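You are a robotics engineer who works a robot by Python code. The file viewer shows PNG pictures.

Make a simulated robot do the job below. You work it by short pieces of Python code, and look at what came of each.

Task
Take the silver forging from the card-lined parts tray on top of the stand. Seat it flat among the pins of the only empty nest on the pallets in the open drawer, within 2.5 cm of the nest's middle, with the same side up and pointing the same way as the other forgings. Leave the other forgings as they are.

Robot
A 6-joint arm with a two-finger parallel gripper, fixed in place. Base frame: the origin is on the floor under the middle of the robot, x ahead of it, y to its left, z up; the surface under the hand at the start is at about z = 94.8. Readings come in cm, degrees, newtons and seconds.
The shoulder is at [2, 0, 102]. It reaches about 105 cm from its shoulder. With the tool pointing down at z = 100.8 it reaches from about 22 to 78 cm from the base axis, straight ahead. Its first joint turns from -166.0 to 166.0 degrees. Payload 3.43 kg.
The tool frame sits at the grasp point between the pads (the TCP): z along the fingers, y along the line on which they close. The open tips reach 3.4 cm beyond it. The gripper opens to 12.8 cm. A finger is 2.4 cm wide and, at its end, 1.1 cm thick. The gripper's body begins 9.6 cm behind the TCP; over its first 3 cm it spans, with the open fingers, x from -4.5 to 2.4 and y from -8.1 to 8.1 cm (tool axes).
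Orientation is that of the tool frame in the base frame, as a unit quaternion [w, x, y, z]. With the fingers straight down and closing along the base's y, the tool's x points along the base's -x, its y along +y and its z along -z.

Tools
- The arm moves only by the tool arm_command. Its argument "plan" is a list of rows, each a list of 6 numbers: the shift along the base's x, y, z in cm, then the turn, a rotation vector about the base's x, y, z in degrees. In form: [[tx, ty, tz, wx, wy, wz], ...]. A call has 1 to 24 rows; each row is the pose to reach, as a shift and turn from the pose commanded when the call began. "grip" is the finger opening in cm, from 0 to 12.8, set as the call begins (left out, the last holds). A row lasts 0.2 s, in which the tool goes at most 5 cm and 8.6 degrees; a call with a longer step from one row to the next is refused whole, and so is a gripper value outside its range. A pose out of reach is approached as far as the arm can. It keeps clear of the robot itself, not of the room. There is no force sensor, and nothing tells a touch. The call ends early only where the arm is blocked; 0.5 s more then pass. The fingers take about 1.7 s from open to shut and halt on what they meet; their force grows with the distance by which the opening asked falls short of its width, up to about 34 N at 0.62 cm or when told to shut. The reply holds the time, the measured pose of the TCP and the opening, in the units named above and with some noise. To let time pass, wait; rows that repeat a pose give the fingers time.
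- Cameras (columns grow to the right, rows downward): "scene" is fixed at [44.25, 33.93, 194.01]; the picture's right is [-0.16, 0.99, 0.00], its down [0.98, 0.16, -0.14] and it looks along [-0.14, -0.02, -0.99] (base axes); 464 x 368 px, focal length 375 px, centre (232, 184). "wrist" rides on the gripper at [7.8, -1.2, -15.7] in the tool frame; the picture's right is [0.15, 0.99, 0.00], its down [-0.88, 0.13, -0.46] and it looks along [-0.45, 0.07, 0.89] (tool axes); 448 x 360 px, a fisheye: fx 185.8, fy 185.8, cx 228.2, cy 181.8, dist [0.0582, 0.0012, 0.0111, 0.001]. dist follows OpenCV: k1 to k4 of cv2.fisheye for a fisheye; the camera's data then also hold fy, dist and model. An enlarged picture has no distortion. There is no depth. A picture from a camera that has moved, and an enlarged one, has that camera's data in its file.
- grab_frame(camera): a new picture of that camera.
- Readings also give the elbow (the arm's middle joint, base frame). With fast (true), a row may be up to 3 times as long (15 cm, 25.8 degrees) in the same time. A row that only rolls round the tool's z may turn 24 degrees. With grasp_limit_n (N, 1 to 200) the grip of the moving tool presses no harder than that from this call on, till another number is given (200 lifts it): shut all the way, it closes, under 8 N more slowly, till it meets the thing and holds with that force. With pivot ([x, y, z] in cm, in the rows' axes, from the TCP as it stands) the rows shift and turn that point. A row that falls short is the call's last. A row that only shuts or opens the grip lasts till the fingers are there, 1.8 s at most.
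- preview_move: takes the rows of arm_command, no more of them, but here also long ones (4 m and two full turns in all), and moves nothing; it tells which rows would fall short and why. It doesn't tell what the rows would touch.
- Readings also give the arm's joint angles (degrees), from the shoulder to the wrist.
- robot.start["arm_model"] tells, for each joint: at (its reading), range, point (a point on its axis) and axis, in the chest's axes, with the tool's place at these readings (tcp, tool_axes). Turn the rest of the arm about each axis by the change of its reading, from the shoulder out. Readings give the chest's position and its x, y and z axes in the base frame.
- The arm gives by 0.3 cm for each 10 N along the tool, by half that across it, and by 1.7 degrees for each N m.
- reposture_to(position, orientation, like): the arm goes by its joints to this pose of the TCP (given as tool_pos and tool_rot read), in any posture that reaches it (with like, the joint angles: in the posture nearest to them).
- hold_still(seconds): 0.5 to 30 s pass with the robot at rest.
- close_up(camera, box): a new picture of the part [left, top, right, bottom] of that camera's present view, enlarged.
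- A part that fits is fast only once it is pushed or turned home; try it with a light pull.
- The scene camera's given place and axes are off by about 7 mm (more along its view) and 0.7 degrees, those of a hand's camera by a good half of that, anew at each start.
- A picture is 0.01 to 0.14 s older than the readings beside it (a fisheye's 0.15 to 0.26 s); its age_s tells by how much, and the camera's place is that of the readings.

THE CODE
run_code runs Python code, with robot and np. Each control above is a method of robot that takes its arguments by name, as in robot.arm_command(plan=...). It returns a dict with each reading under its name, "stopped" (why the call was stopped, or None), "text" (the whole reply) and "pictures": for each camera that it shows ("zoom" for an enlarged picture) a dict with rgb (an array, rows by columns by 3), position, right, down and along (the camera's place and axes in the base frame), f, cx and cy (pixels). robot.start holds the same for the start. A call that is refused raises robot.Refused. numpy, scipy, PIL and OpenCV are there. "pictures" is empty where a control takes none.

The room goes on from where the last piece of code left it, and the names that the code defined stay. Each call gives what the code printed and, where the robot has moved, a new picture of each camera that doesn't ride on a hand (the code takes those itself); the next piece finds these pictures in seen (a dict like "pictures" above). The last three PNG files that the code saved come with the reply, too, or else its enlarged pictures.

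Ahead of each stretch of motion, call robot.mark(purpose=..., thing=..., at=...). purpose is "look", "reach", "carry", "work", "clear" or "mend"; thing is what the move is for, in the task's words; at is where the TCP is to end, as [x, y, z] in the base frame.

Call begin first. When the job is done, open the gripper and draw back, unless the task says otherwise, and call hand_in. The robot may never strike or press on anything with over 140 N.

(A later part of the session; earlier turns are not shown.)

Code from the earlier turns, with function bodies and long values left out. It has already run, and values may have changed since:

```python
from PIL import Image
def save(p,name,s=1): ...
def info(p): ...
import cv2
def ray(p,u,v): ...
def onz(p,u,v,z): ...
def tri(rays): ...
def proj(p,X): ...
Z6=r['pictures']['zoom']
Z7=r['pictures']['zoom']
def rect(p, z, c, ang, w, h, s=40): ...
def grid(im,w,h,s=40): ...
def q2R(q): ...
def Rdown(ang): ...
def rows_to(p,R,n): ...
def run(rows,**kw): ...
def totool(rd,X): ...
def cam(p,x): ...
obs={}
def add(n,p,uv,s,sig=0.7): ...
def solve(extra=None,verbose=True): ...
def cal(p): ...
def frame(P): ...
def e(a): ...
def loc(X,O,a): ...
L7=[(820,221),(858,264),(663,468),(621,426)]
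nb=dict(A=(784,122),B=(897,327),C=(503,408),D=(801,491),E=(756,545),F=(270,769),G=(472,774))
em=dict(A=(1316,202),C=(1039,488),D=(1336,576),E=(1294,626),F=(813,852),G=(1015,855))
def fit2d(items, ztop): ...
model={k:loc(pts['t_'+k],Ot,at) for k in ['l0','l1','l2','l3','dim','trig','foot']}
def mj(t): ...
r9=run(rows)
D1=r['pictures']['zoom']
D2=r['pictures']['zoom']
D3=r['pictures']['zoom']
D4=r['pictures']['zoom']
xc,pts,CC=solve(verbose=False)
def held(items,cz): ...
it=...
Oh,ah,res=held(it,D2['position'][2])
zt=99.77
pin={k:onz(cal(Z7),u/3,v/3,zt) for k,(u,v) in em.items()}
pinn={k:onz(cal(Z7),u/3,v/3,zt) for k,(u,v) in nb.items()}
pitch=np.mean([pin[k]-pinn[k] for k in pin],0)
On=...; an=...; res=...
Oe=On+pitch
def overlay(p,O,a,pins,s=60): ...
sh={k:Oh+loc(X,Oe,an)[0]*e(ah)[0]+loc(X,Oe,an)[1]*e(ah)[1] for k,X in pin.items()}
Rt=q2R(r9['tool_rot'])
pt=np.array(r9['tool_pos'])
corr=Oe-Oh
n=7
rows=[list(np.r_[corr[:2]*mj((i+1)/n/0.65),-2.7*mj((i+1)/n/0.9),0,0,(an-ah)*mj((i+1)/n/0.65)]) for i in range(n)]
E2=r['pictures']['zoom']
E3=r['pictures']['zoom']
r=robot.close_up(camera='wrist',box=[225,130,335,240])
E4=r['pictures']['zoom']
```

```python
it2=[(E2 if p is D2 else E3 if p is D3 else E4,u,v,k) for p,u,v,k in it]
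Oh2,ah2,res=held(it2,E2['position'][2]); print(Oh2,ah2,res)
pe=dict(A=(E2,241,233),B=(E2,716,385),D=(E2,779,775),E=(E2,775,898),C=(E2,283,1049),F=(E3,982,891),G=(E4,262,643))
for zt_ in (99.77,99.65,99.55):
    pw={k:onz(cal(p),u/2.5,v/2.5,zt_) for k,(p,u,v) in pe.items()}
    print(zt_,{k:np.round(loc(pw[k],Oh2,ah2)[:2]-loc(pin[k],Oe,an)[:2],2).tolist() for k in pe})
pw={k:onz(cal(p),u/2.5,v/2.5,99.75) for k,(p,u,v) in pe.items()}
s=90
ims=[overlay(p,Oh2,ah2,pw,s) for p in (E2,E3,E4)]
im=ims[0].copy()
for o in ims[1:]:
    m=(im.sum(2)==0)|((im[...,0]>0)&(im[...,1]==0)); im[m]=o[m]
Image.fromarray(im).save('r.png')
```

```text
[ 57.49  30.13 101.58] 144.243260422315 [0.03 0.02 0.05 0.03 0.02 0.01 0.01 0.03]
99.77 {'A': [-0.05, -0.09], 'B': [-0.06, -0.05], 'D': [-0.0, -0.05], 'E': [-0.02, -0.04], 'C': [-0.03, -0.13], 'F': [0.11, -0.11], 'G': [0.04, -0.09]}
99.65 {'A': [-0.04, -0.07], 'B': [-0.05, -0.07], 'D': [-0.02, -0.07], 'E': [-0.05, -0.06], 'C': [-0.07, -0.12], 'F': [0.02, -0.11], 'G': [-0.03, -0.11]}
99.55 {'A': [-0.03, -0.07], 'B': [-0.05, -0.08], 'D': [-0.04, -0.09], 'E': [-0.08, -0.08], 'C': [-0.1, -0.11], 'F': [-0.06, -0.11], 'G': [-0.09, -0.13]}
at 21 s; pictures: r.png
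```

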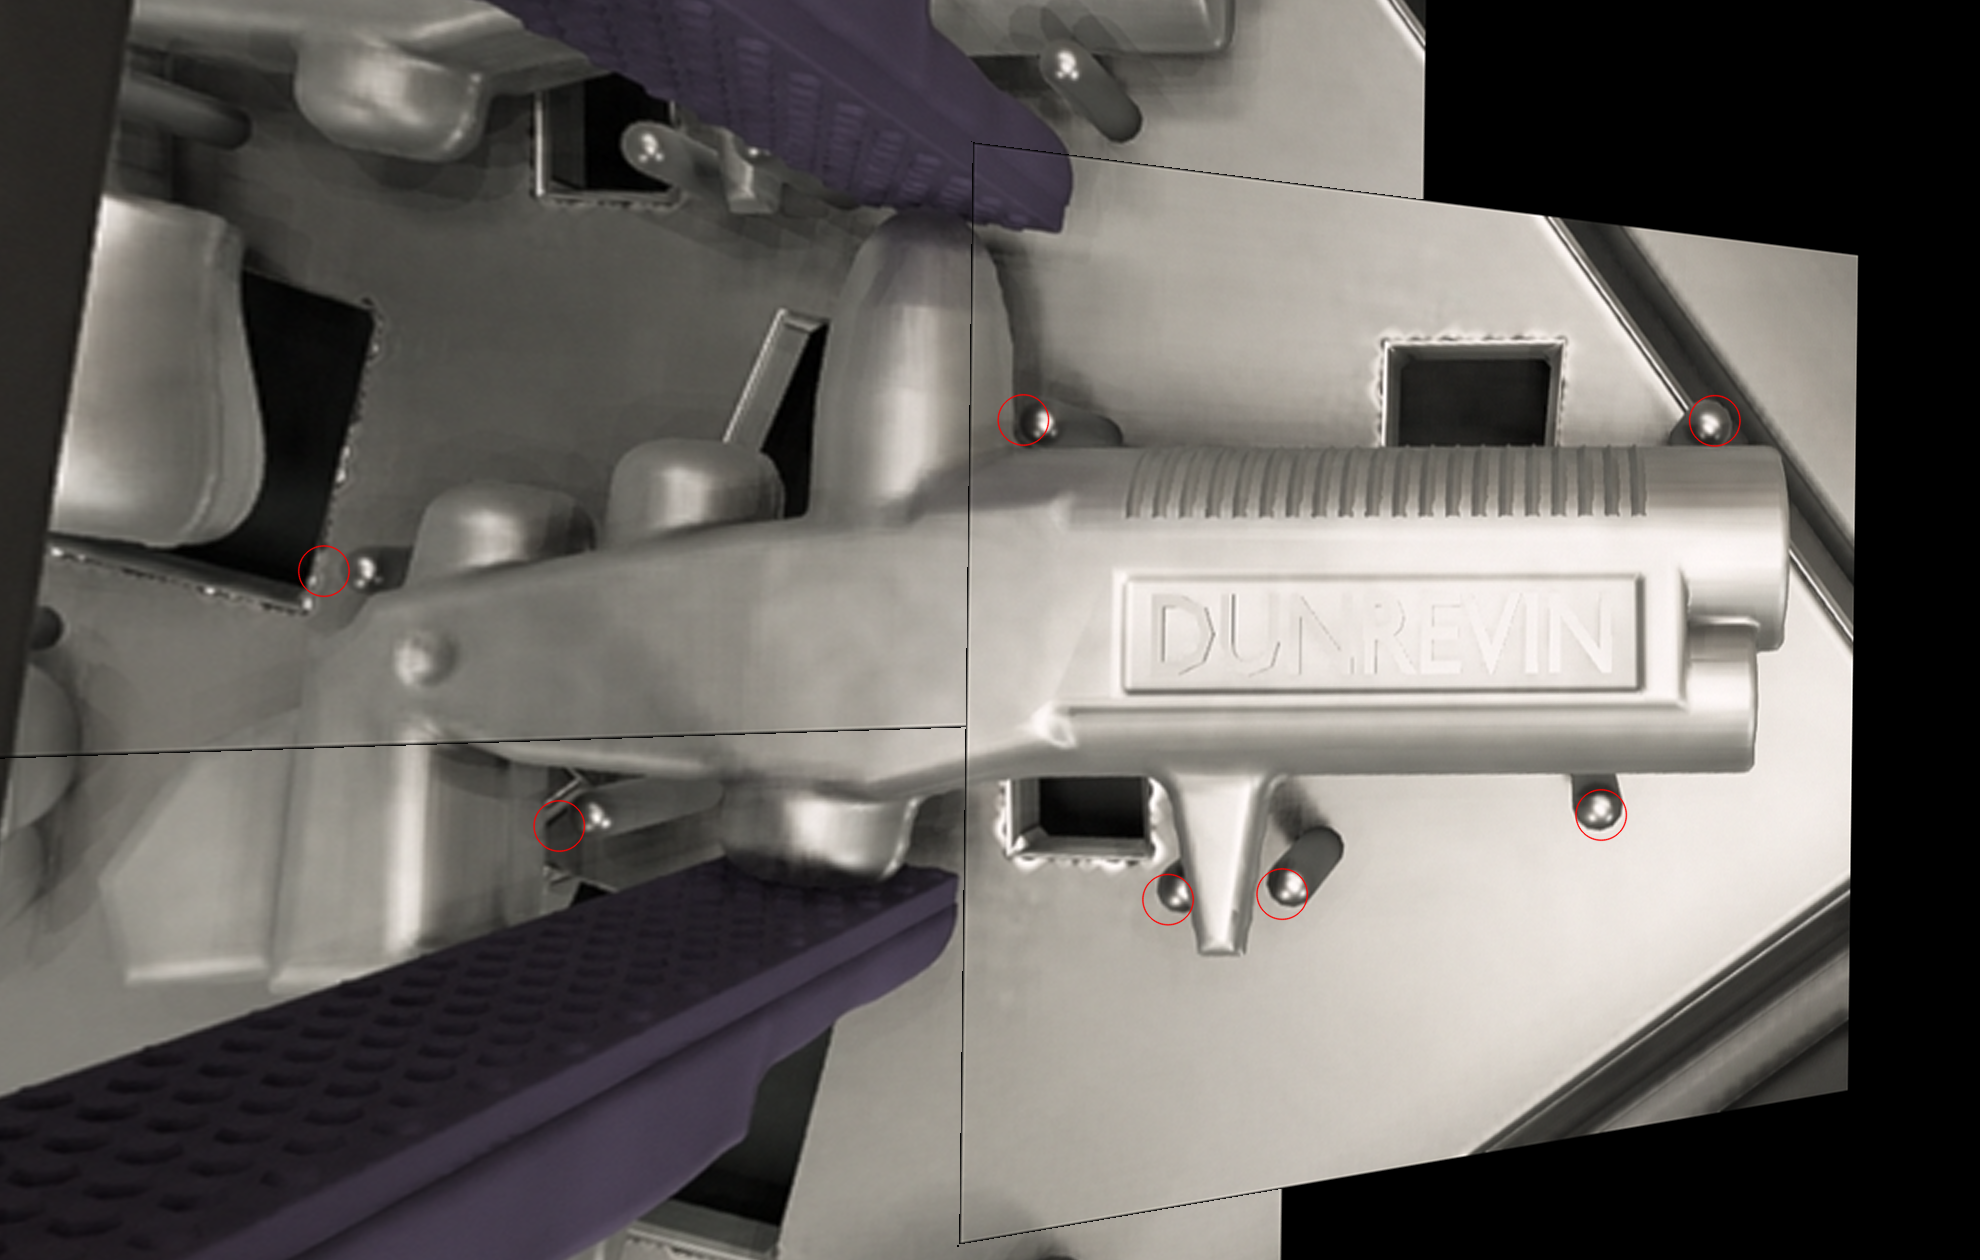

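```python
e1,e2=e(ah2); c=-0.06*e1-0.09*e2; n=8
rows=[list(np.r_[c[:2]*mj((i+1)/n/0.3),-2.05*mj((i+1)/n/0.95),0,0,0.1*mj((i+1)/n/0.3)]) for i in range(n)]
r11=run(rows)
r=robot.close_up(camera='wrist',box=[190,60,290,160]); G2=r['pictures']['zoom']; save(G2,'g2.png',2.5); info(G2)
r=robot.close_up(camera='wrist',box=[130,115,240,235]); G3=r['pictures']['zoom']; save(G3,'g3.png',2.5)
r=robot.close_up(camera='wrist',box=[225,130,335,240]); G4=r['pictures']['zoom']; save(G4,'g4.png',2.5)
```

```text
stopped None t 22.7 pos [ 59.12  27.49 100.94] cmd [ 59.21  27.6  100.75] rot err [-0.17  0.19  0.11] w 7.48
{'position': array([ 52.81,  32.01, 116.76]), 'right': array([ 0.58,  0.81, -0.  ]), 'down': array([ 0.72, -0.52,  0.46]), 'along': array([ 0.37, -0.27, -0.89]), 'f': 686.1, 'cx': 170.8, 'cy': 528.8, 'age_s': 0.236} (448, 448, 3)
at 23 s; pictures: scene, g2.png, g3.png, g4.png
```

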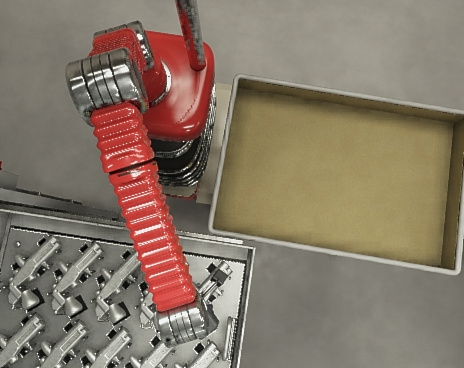

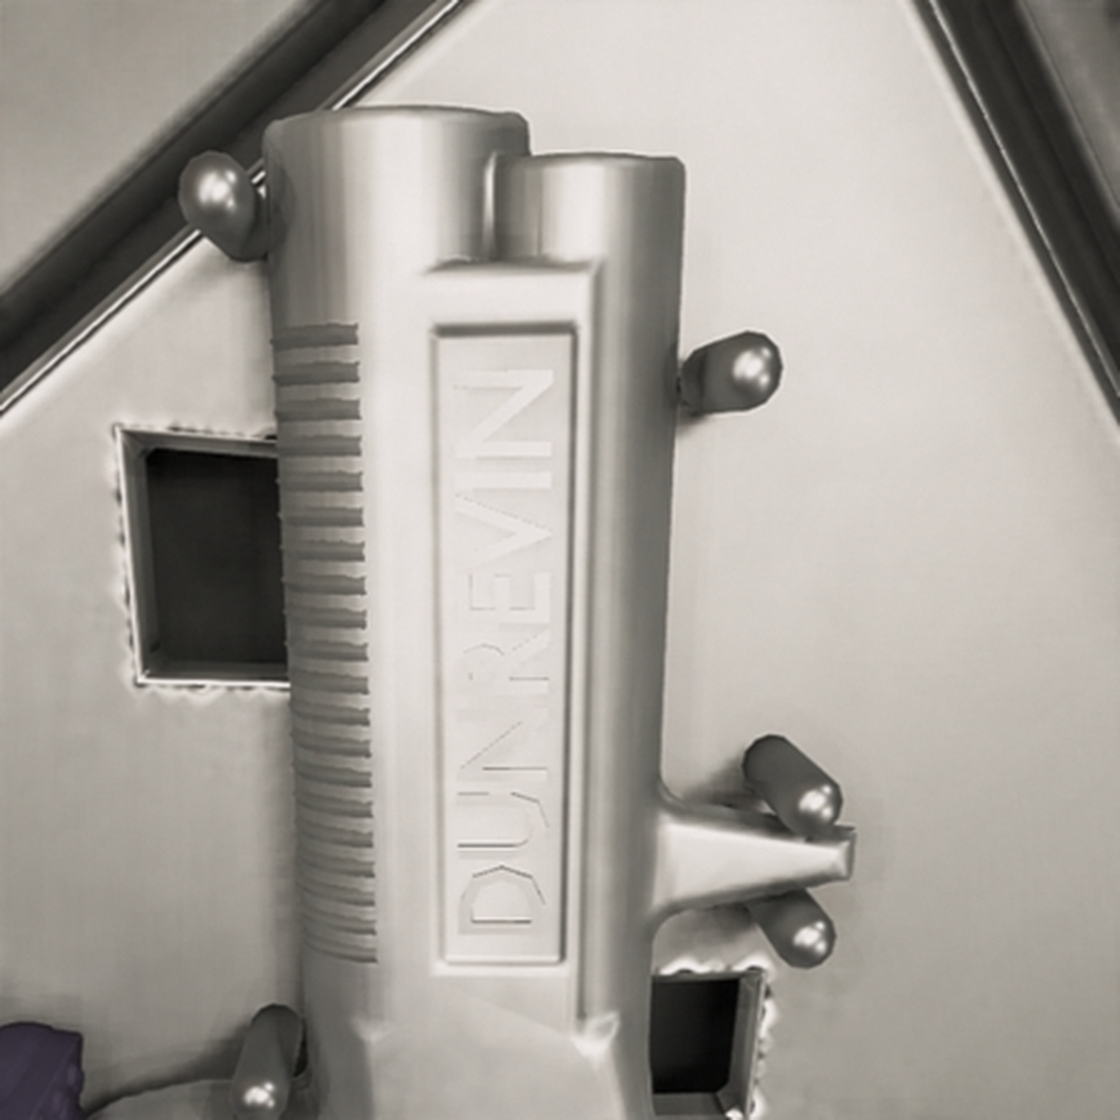

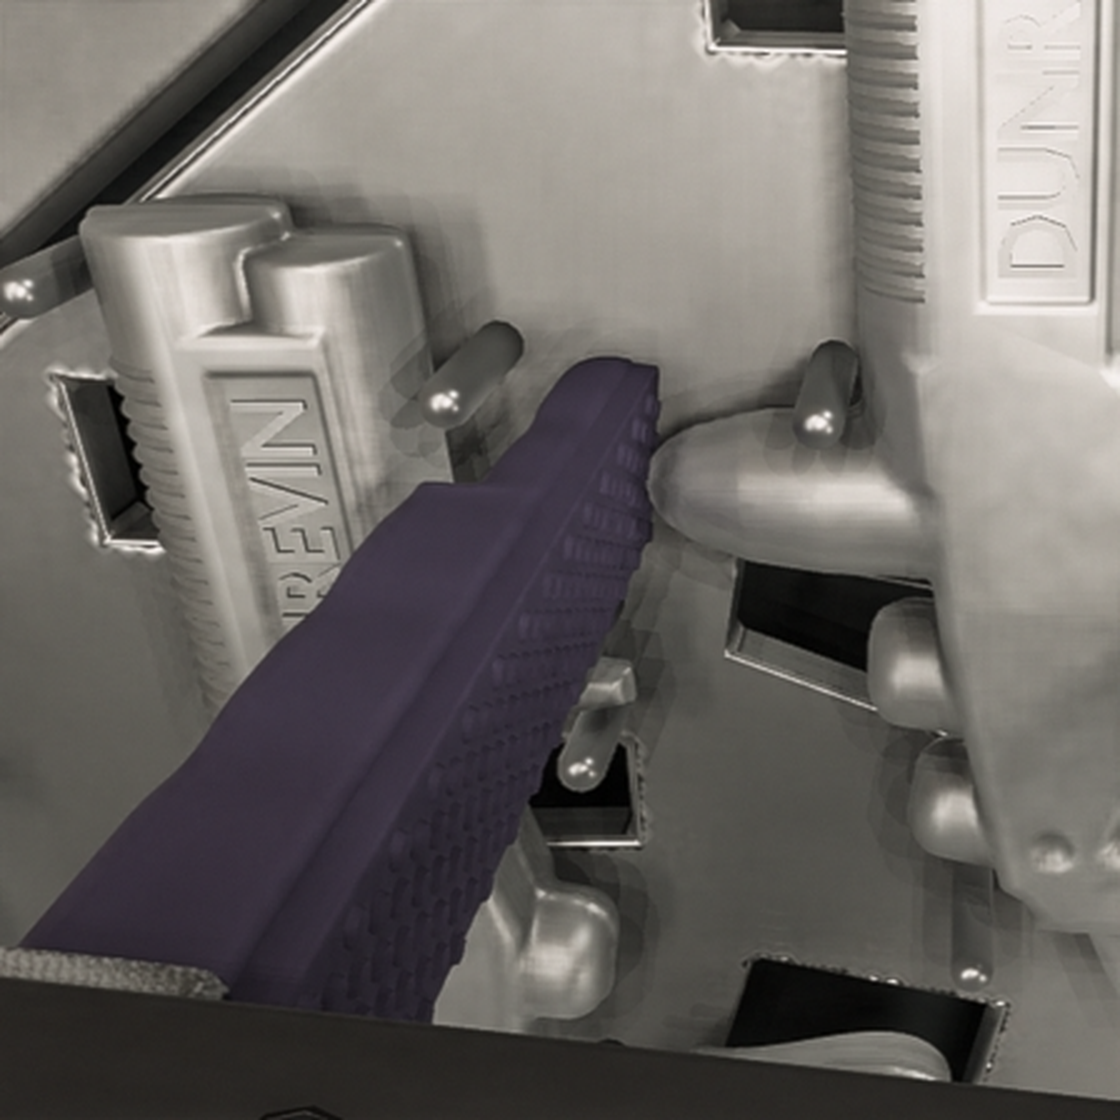

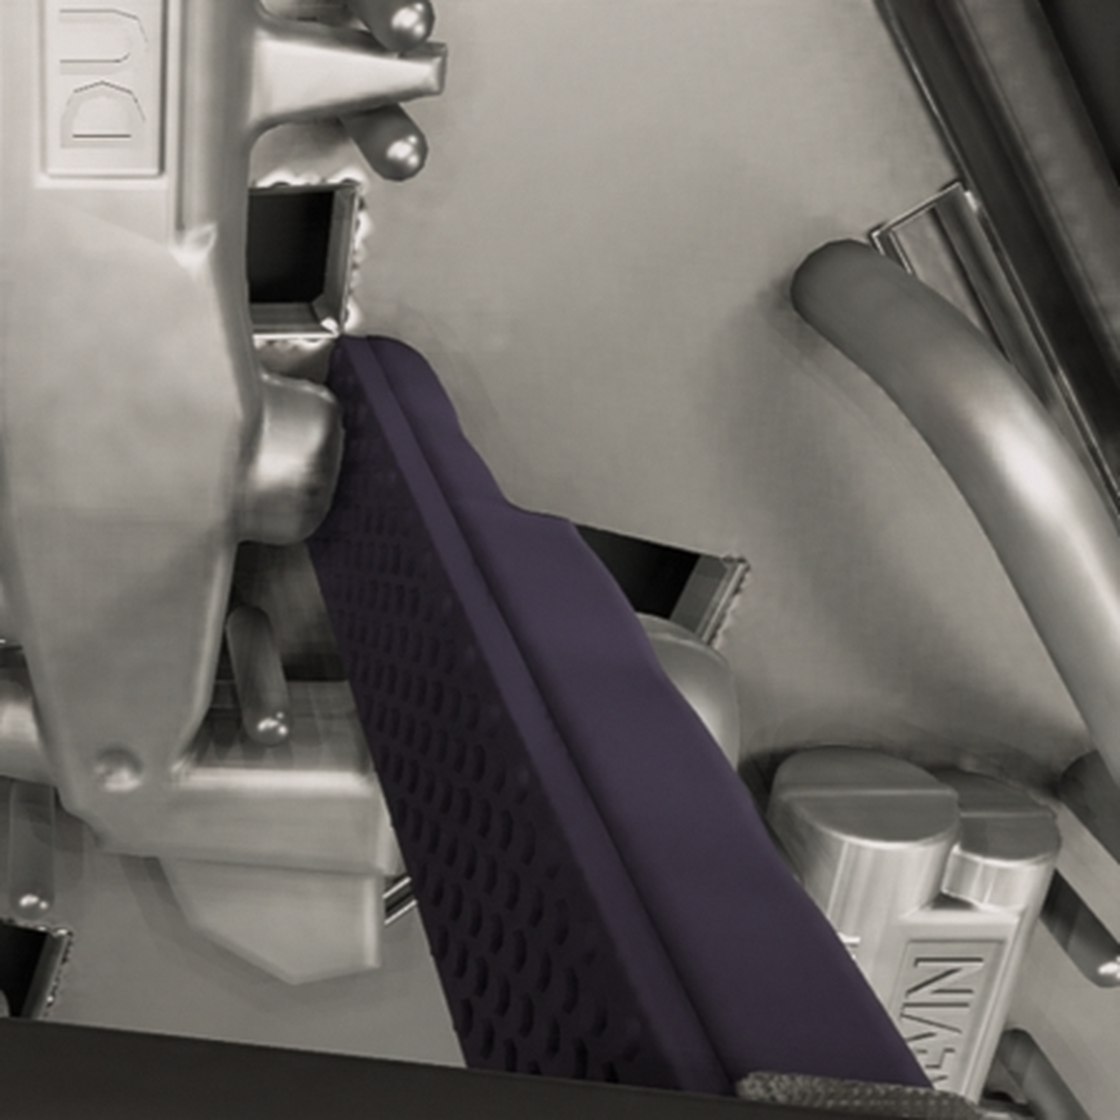

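```python
it3=[(G2 if p is D2 else G3 if p is D3 else G4,u,v,k) for p,u,v,k in it]
Oh3,ah3,res=held(it3,G2['position'][2]); print(Oh3,ah3,res)
pg=dict(A=(G2,217,191),B=(G2,748,367),D=(G2,812,804),E=(G2,807,940),C=(G2,260,1094),F=(G3,971,973),G=(G4,268,724))
for dz in (0.15,0,-0.15,-0.3):
    pw={k:onz(cal(p),u/2.5,v/2.5,Oh3[2]+dz) for k,(p,u,v) in pg.items()}
    D=np.array([loc(pw[k],Oh3,ah3)[:2]-loc(pin[k],Oe,an)[:2] for k in pg]); print(dz,D.mean(0),np.round(np.sqrt(D.var(0).sum()),3))
hg={'h1t':(G2,115,427),'h1l':(G2,136,685),'h3b':(G4,343,339),'h4r':(G4,750,558),'hq4t':(G3,748,959),'hq1t':(G3,51,375),'hq1l':(G3,103,545)}
for dz in (-2.1,-2.3,-2.5,-2.7):
    D=np.array([loc(onz(cal(p),u/2.5,v/2.5,Oh3[2]+dz),Oh3,ah3)[:2]-loc(pts['p_'+k],Oe,an)[:2] for k,(p,u,v) in hg.items()]); print(dz,D.mean(0),np.round(np.sqrt(D.var(0).sum()),3))
```

```text
[57.44 29.95 99.92] 144.8254930924764 [0.02 0.03 0.05 0.03 0.02 0.01 0.01 0.02]
0.15 [ 0.1 -0. ] 0.086
0 [ 0.05 -0.01] 0.056
-0.15 [ 0.   -0.02] 0.066
-0.3 [-0.04 -0.04] 0.105
-2.1 [ 0.17 -0.03] 0.135
-2.3 [ 0.09 -0.  ] 0.086
-2.5 [0.02 0.03] 0.113
-2.7 [-0.06  0.06] 0.185
at 23 s; pictures: none, as the robot has not moved
```

```python
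robot.mark(purpose='clear',thing='silver forging',at=[59.2,27.6,113.8])
r12=run([[0,0,0,0,0,0]],grip=8.3)
if r12['width']>8.0:
    n=10; r13=run([[0,0,13*mj((i+1)/n),0,0,0] for i in range(n)])
r=robot.close_up(camera='wrist',box=[150,70,310,230]); H1=r['pictures']['zoom']; save(H1,'h1.png',2.5); info(H1)
r=robot.grab_frame(camera='wrist'); W5=r['pictures']['wrist']; save(W5,'w5.png',2)
r=robot.close_up(camera='scene',box=[0,200,260,368]); H2=r['pictures']['zoom']; save(H2,'h2.png',2)
```

```text
stopped None t 23.5 pos [ 59.07  27.49 100.89] cmd [ 59.21  27.6  100.75] rot err [-0.19 -0.17  0.11] w 8.28
stopped None t 26.0 pos [ 59.28  27.66 113.84] cmd [ 59.21  27.6  113.75] rot err [ 0.02 -0.26  0.11] w 8.3
{'position': array([ 52.71,  32.31, 129.48]), 'right': array([0.58, 0.81, 0.  ]), 'down': array([ 0.72, -0.52,  0.46]), 'along': array([ 0.37, -0.27, -0.89]), 'f': 441.5, 'cx': 218.2, 'cy': 319.1, 'age_s': 0.235} (448, 448, 3)
at 26 s; pictures: scene, h1.png, w5.png, h2.png
```

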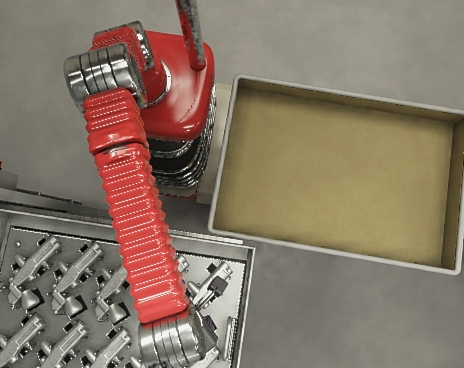

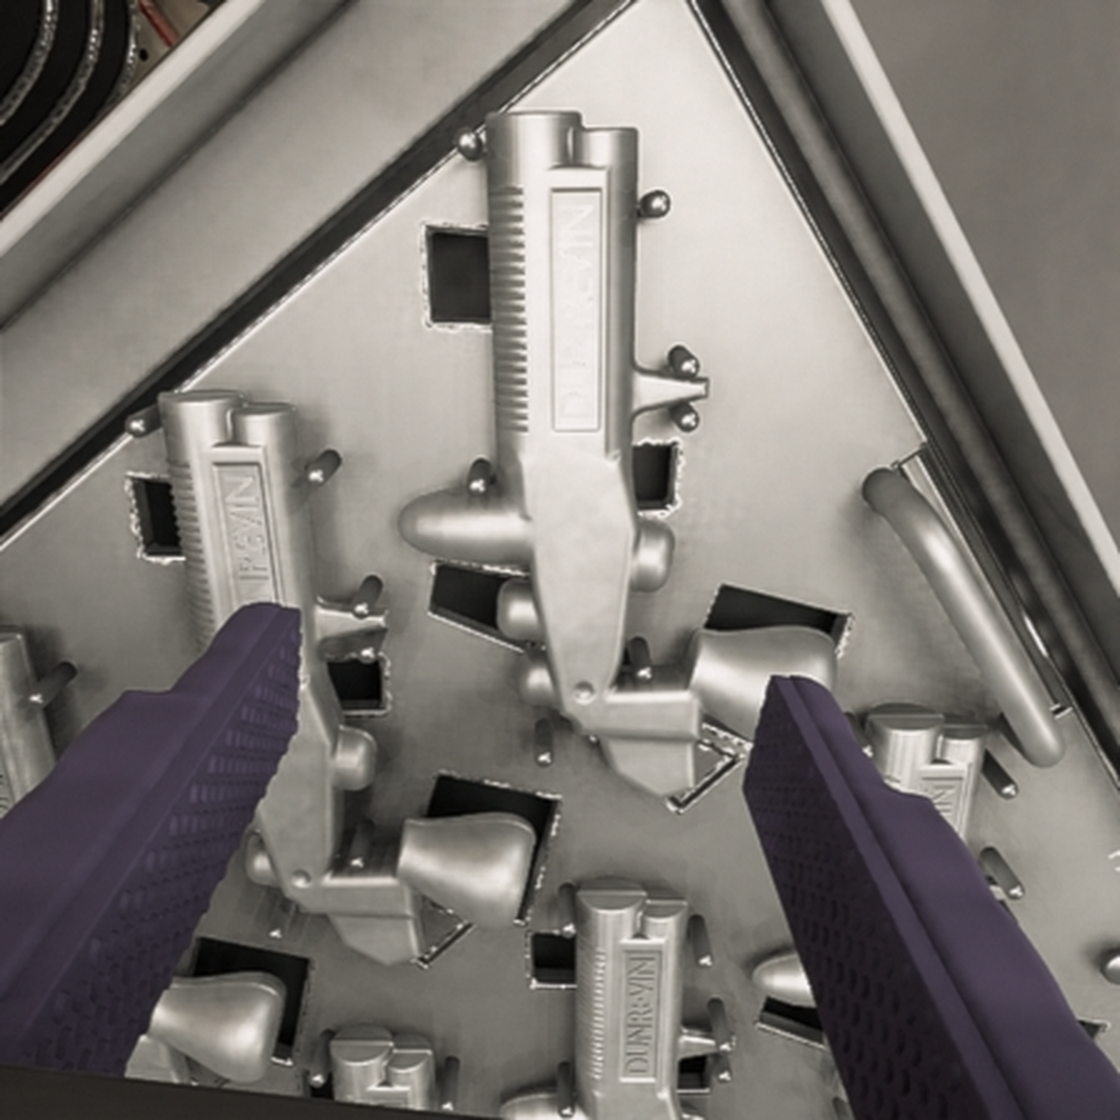

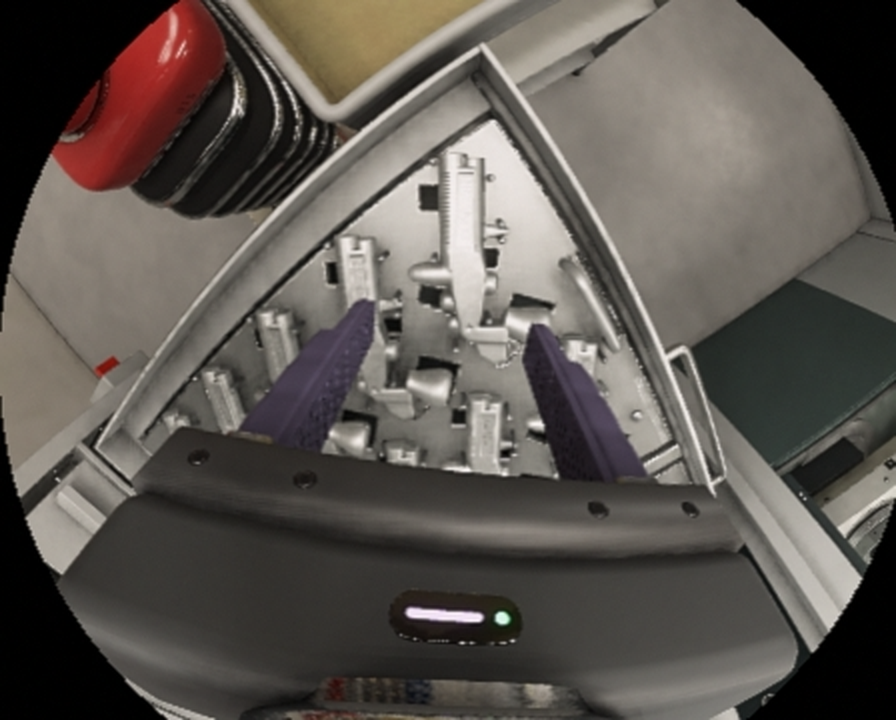

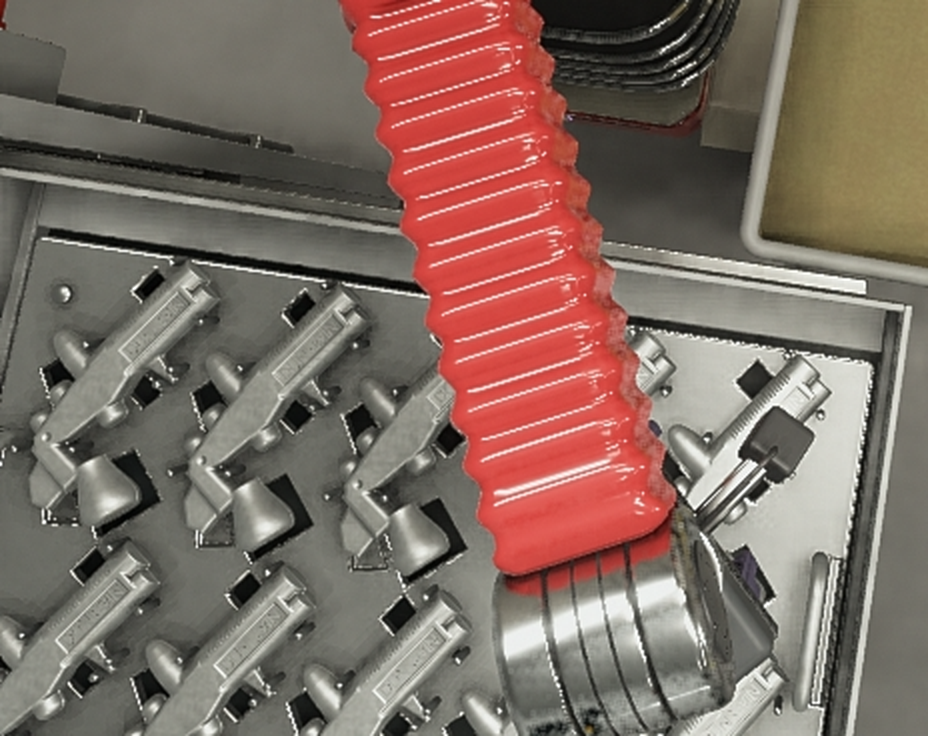

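```python
mine=dict(l0=(552,188),l1=(605,188),l2=(600,431),l3=(554,431),dim=(584,692),trig=(707,387),foot=(691,788))
Of,af,res=fit2d([(H1,u/2.5,v/2.5,k) for k,(u,v) in mine.items()],99.75); print(Of,af,res)
Ob,ab,res=fit2d([(H1,u/2.5,v/2.5,k) for k,(u,v) in dict(l0=(213,462),l1=(260,462),dim=(301,879),trig=(383,617),foot=(417,958)).items()],99.75); print(Ob,ab,res)
print('offset from nest',Of-Ob-pitch,'heading diff',af-ab)
```

```text
[57.49 30.33 99.75] 144.18300203071087 [0.03 0.06 0.08 0.06 0.08 0.1  0.18]
[57.39 19.58 99.75] 144.51095976675347 [0.03 0.08 0.09 0.12 0.08]
offset from nest [0.11 0.11 0.  ] heading diff -0.32795773604260603
at 26 s; pictures: none, as the robot has not moved
```

Request:
hand_in()

```text
Handed in.
```

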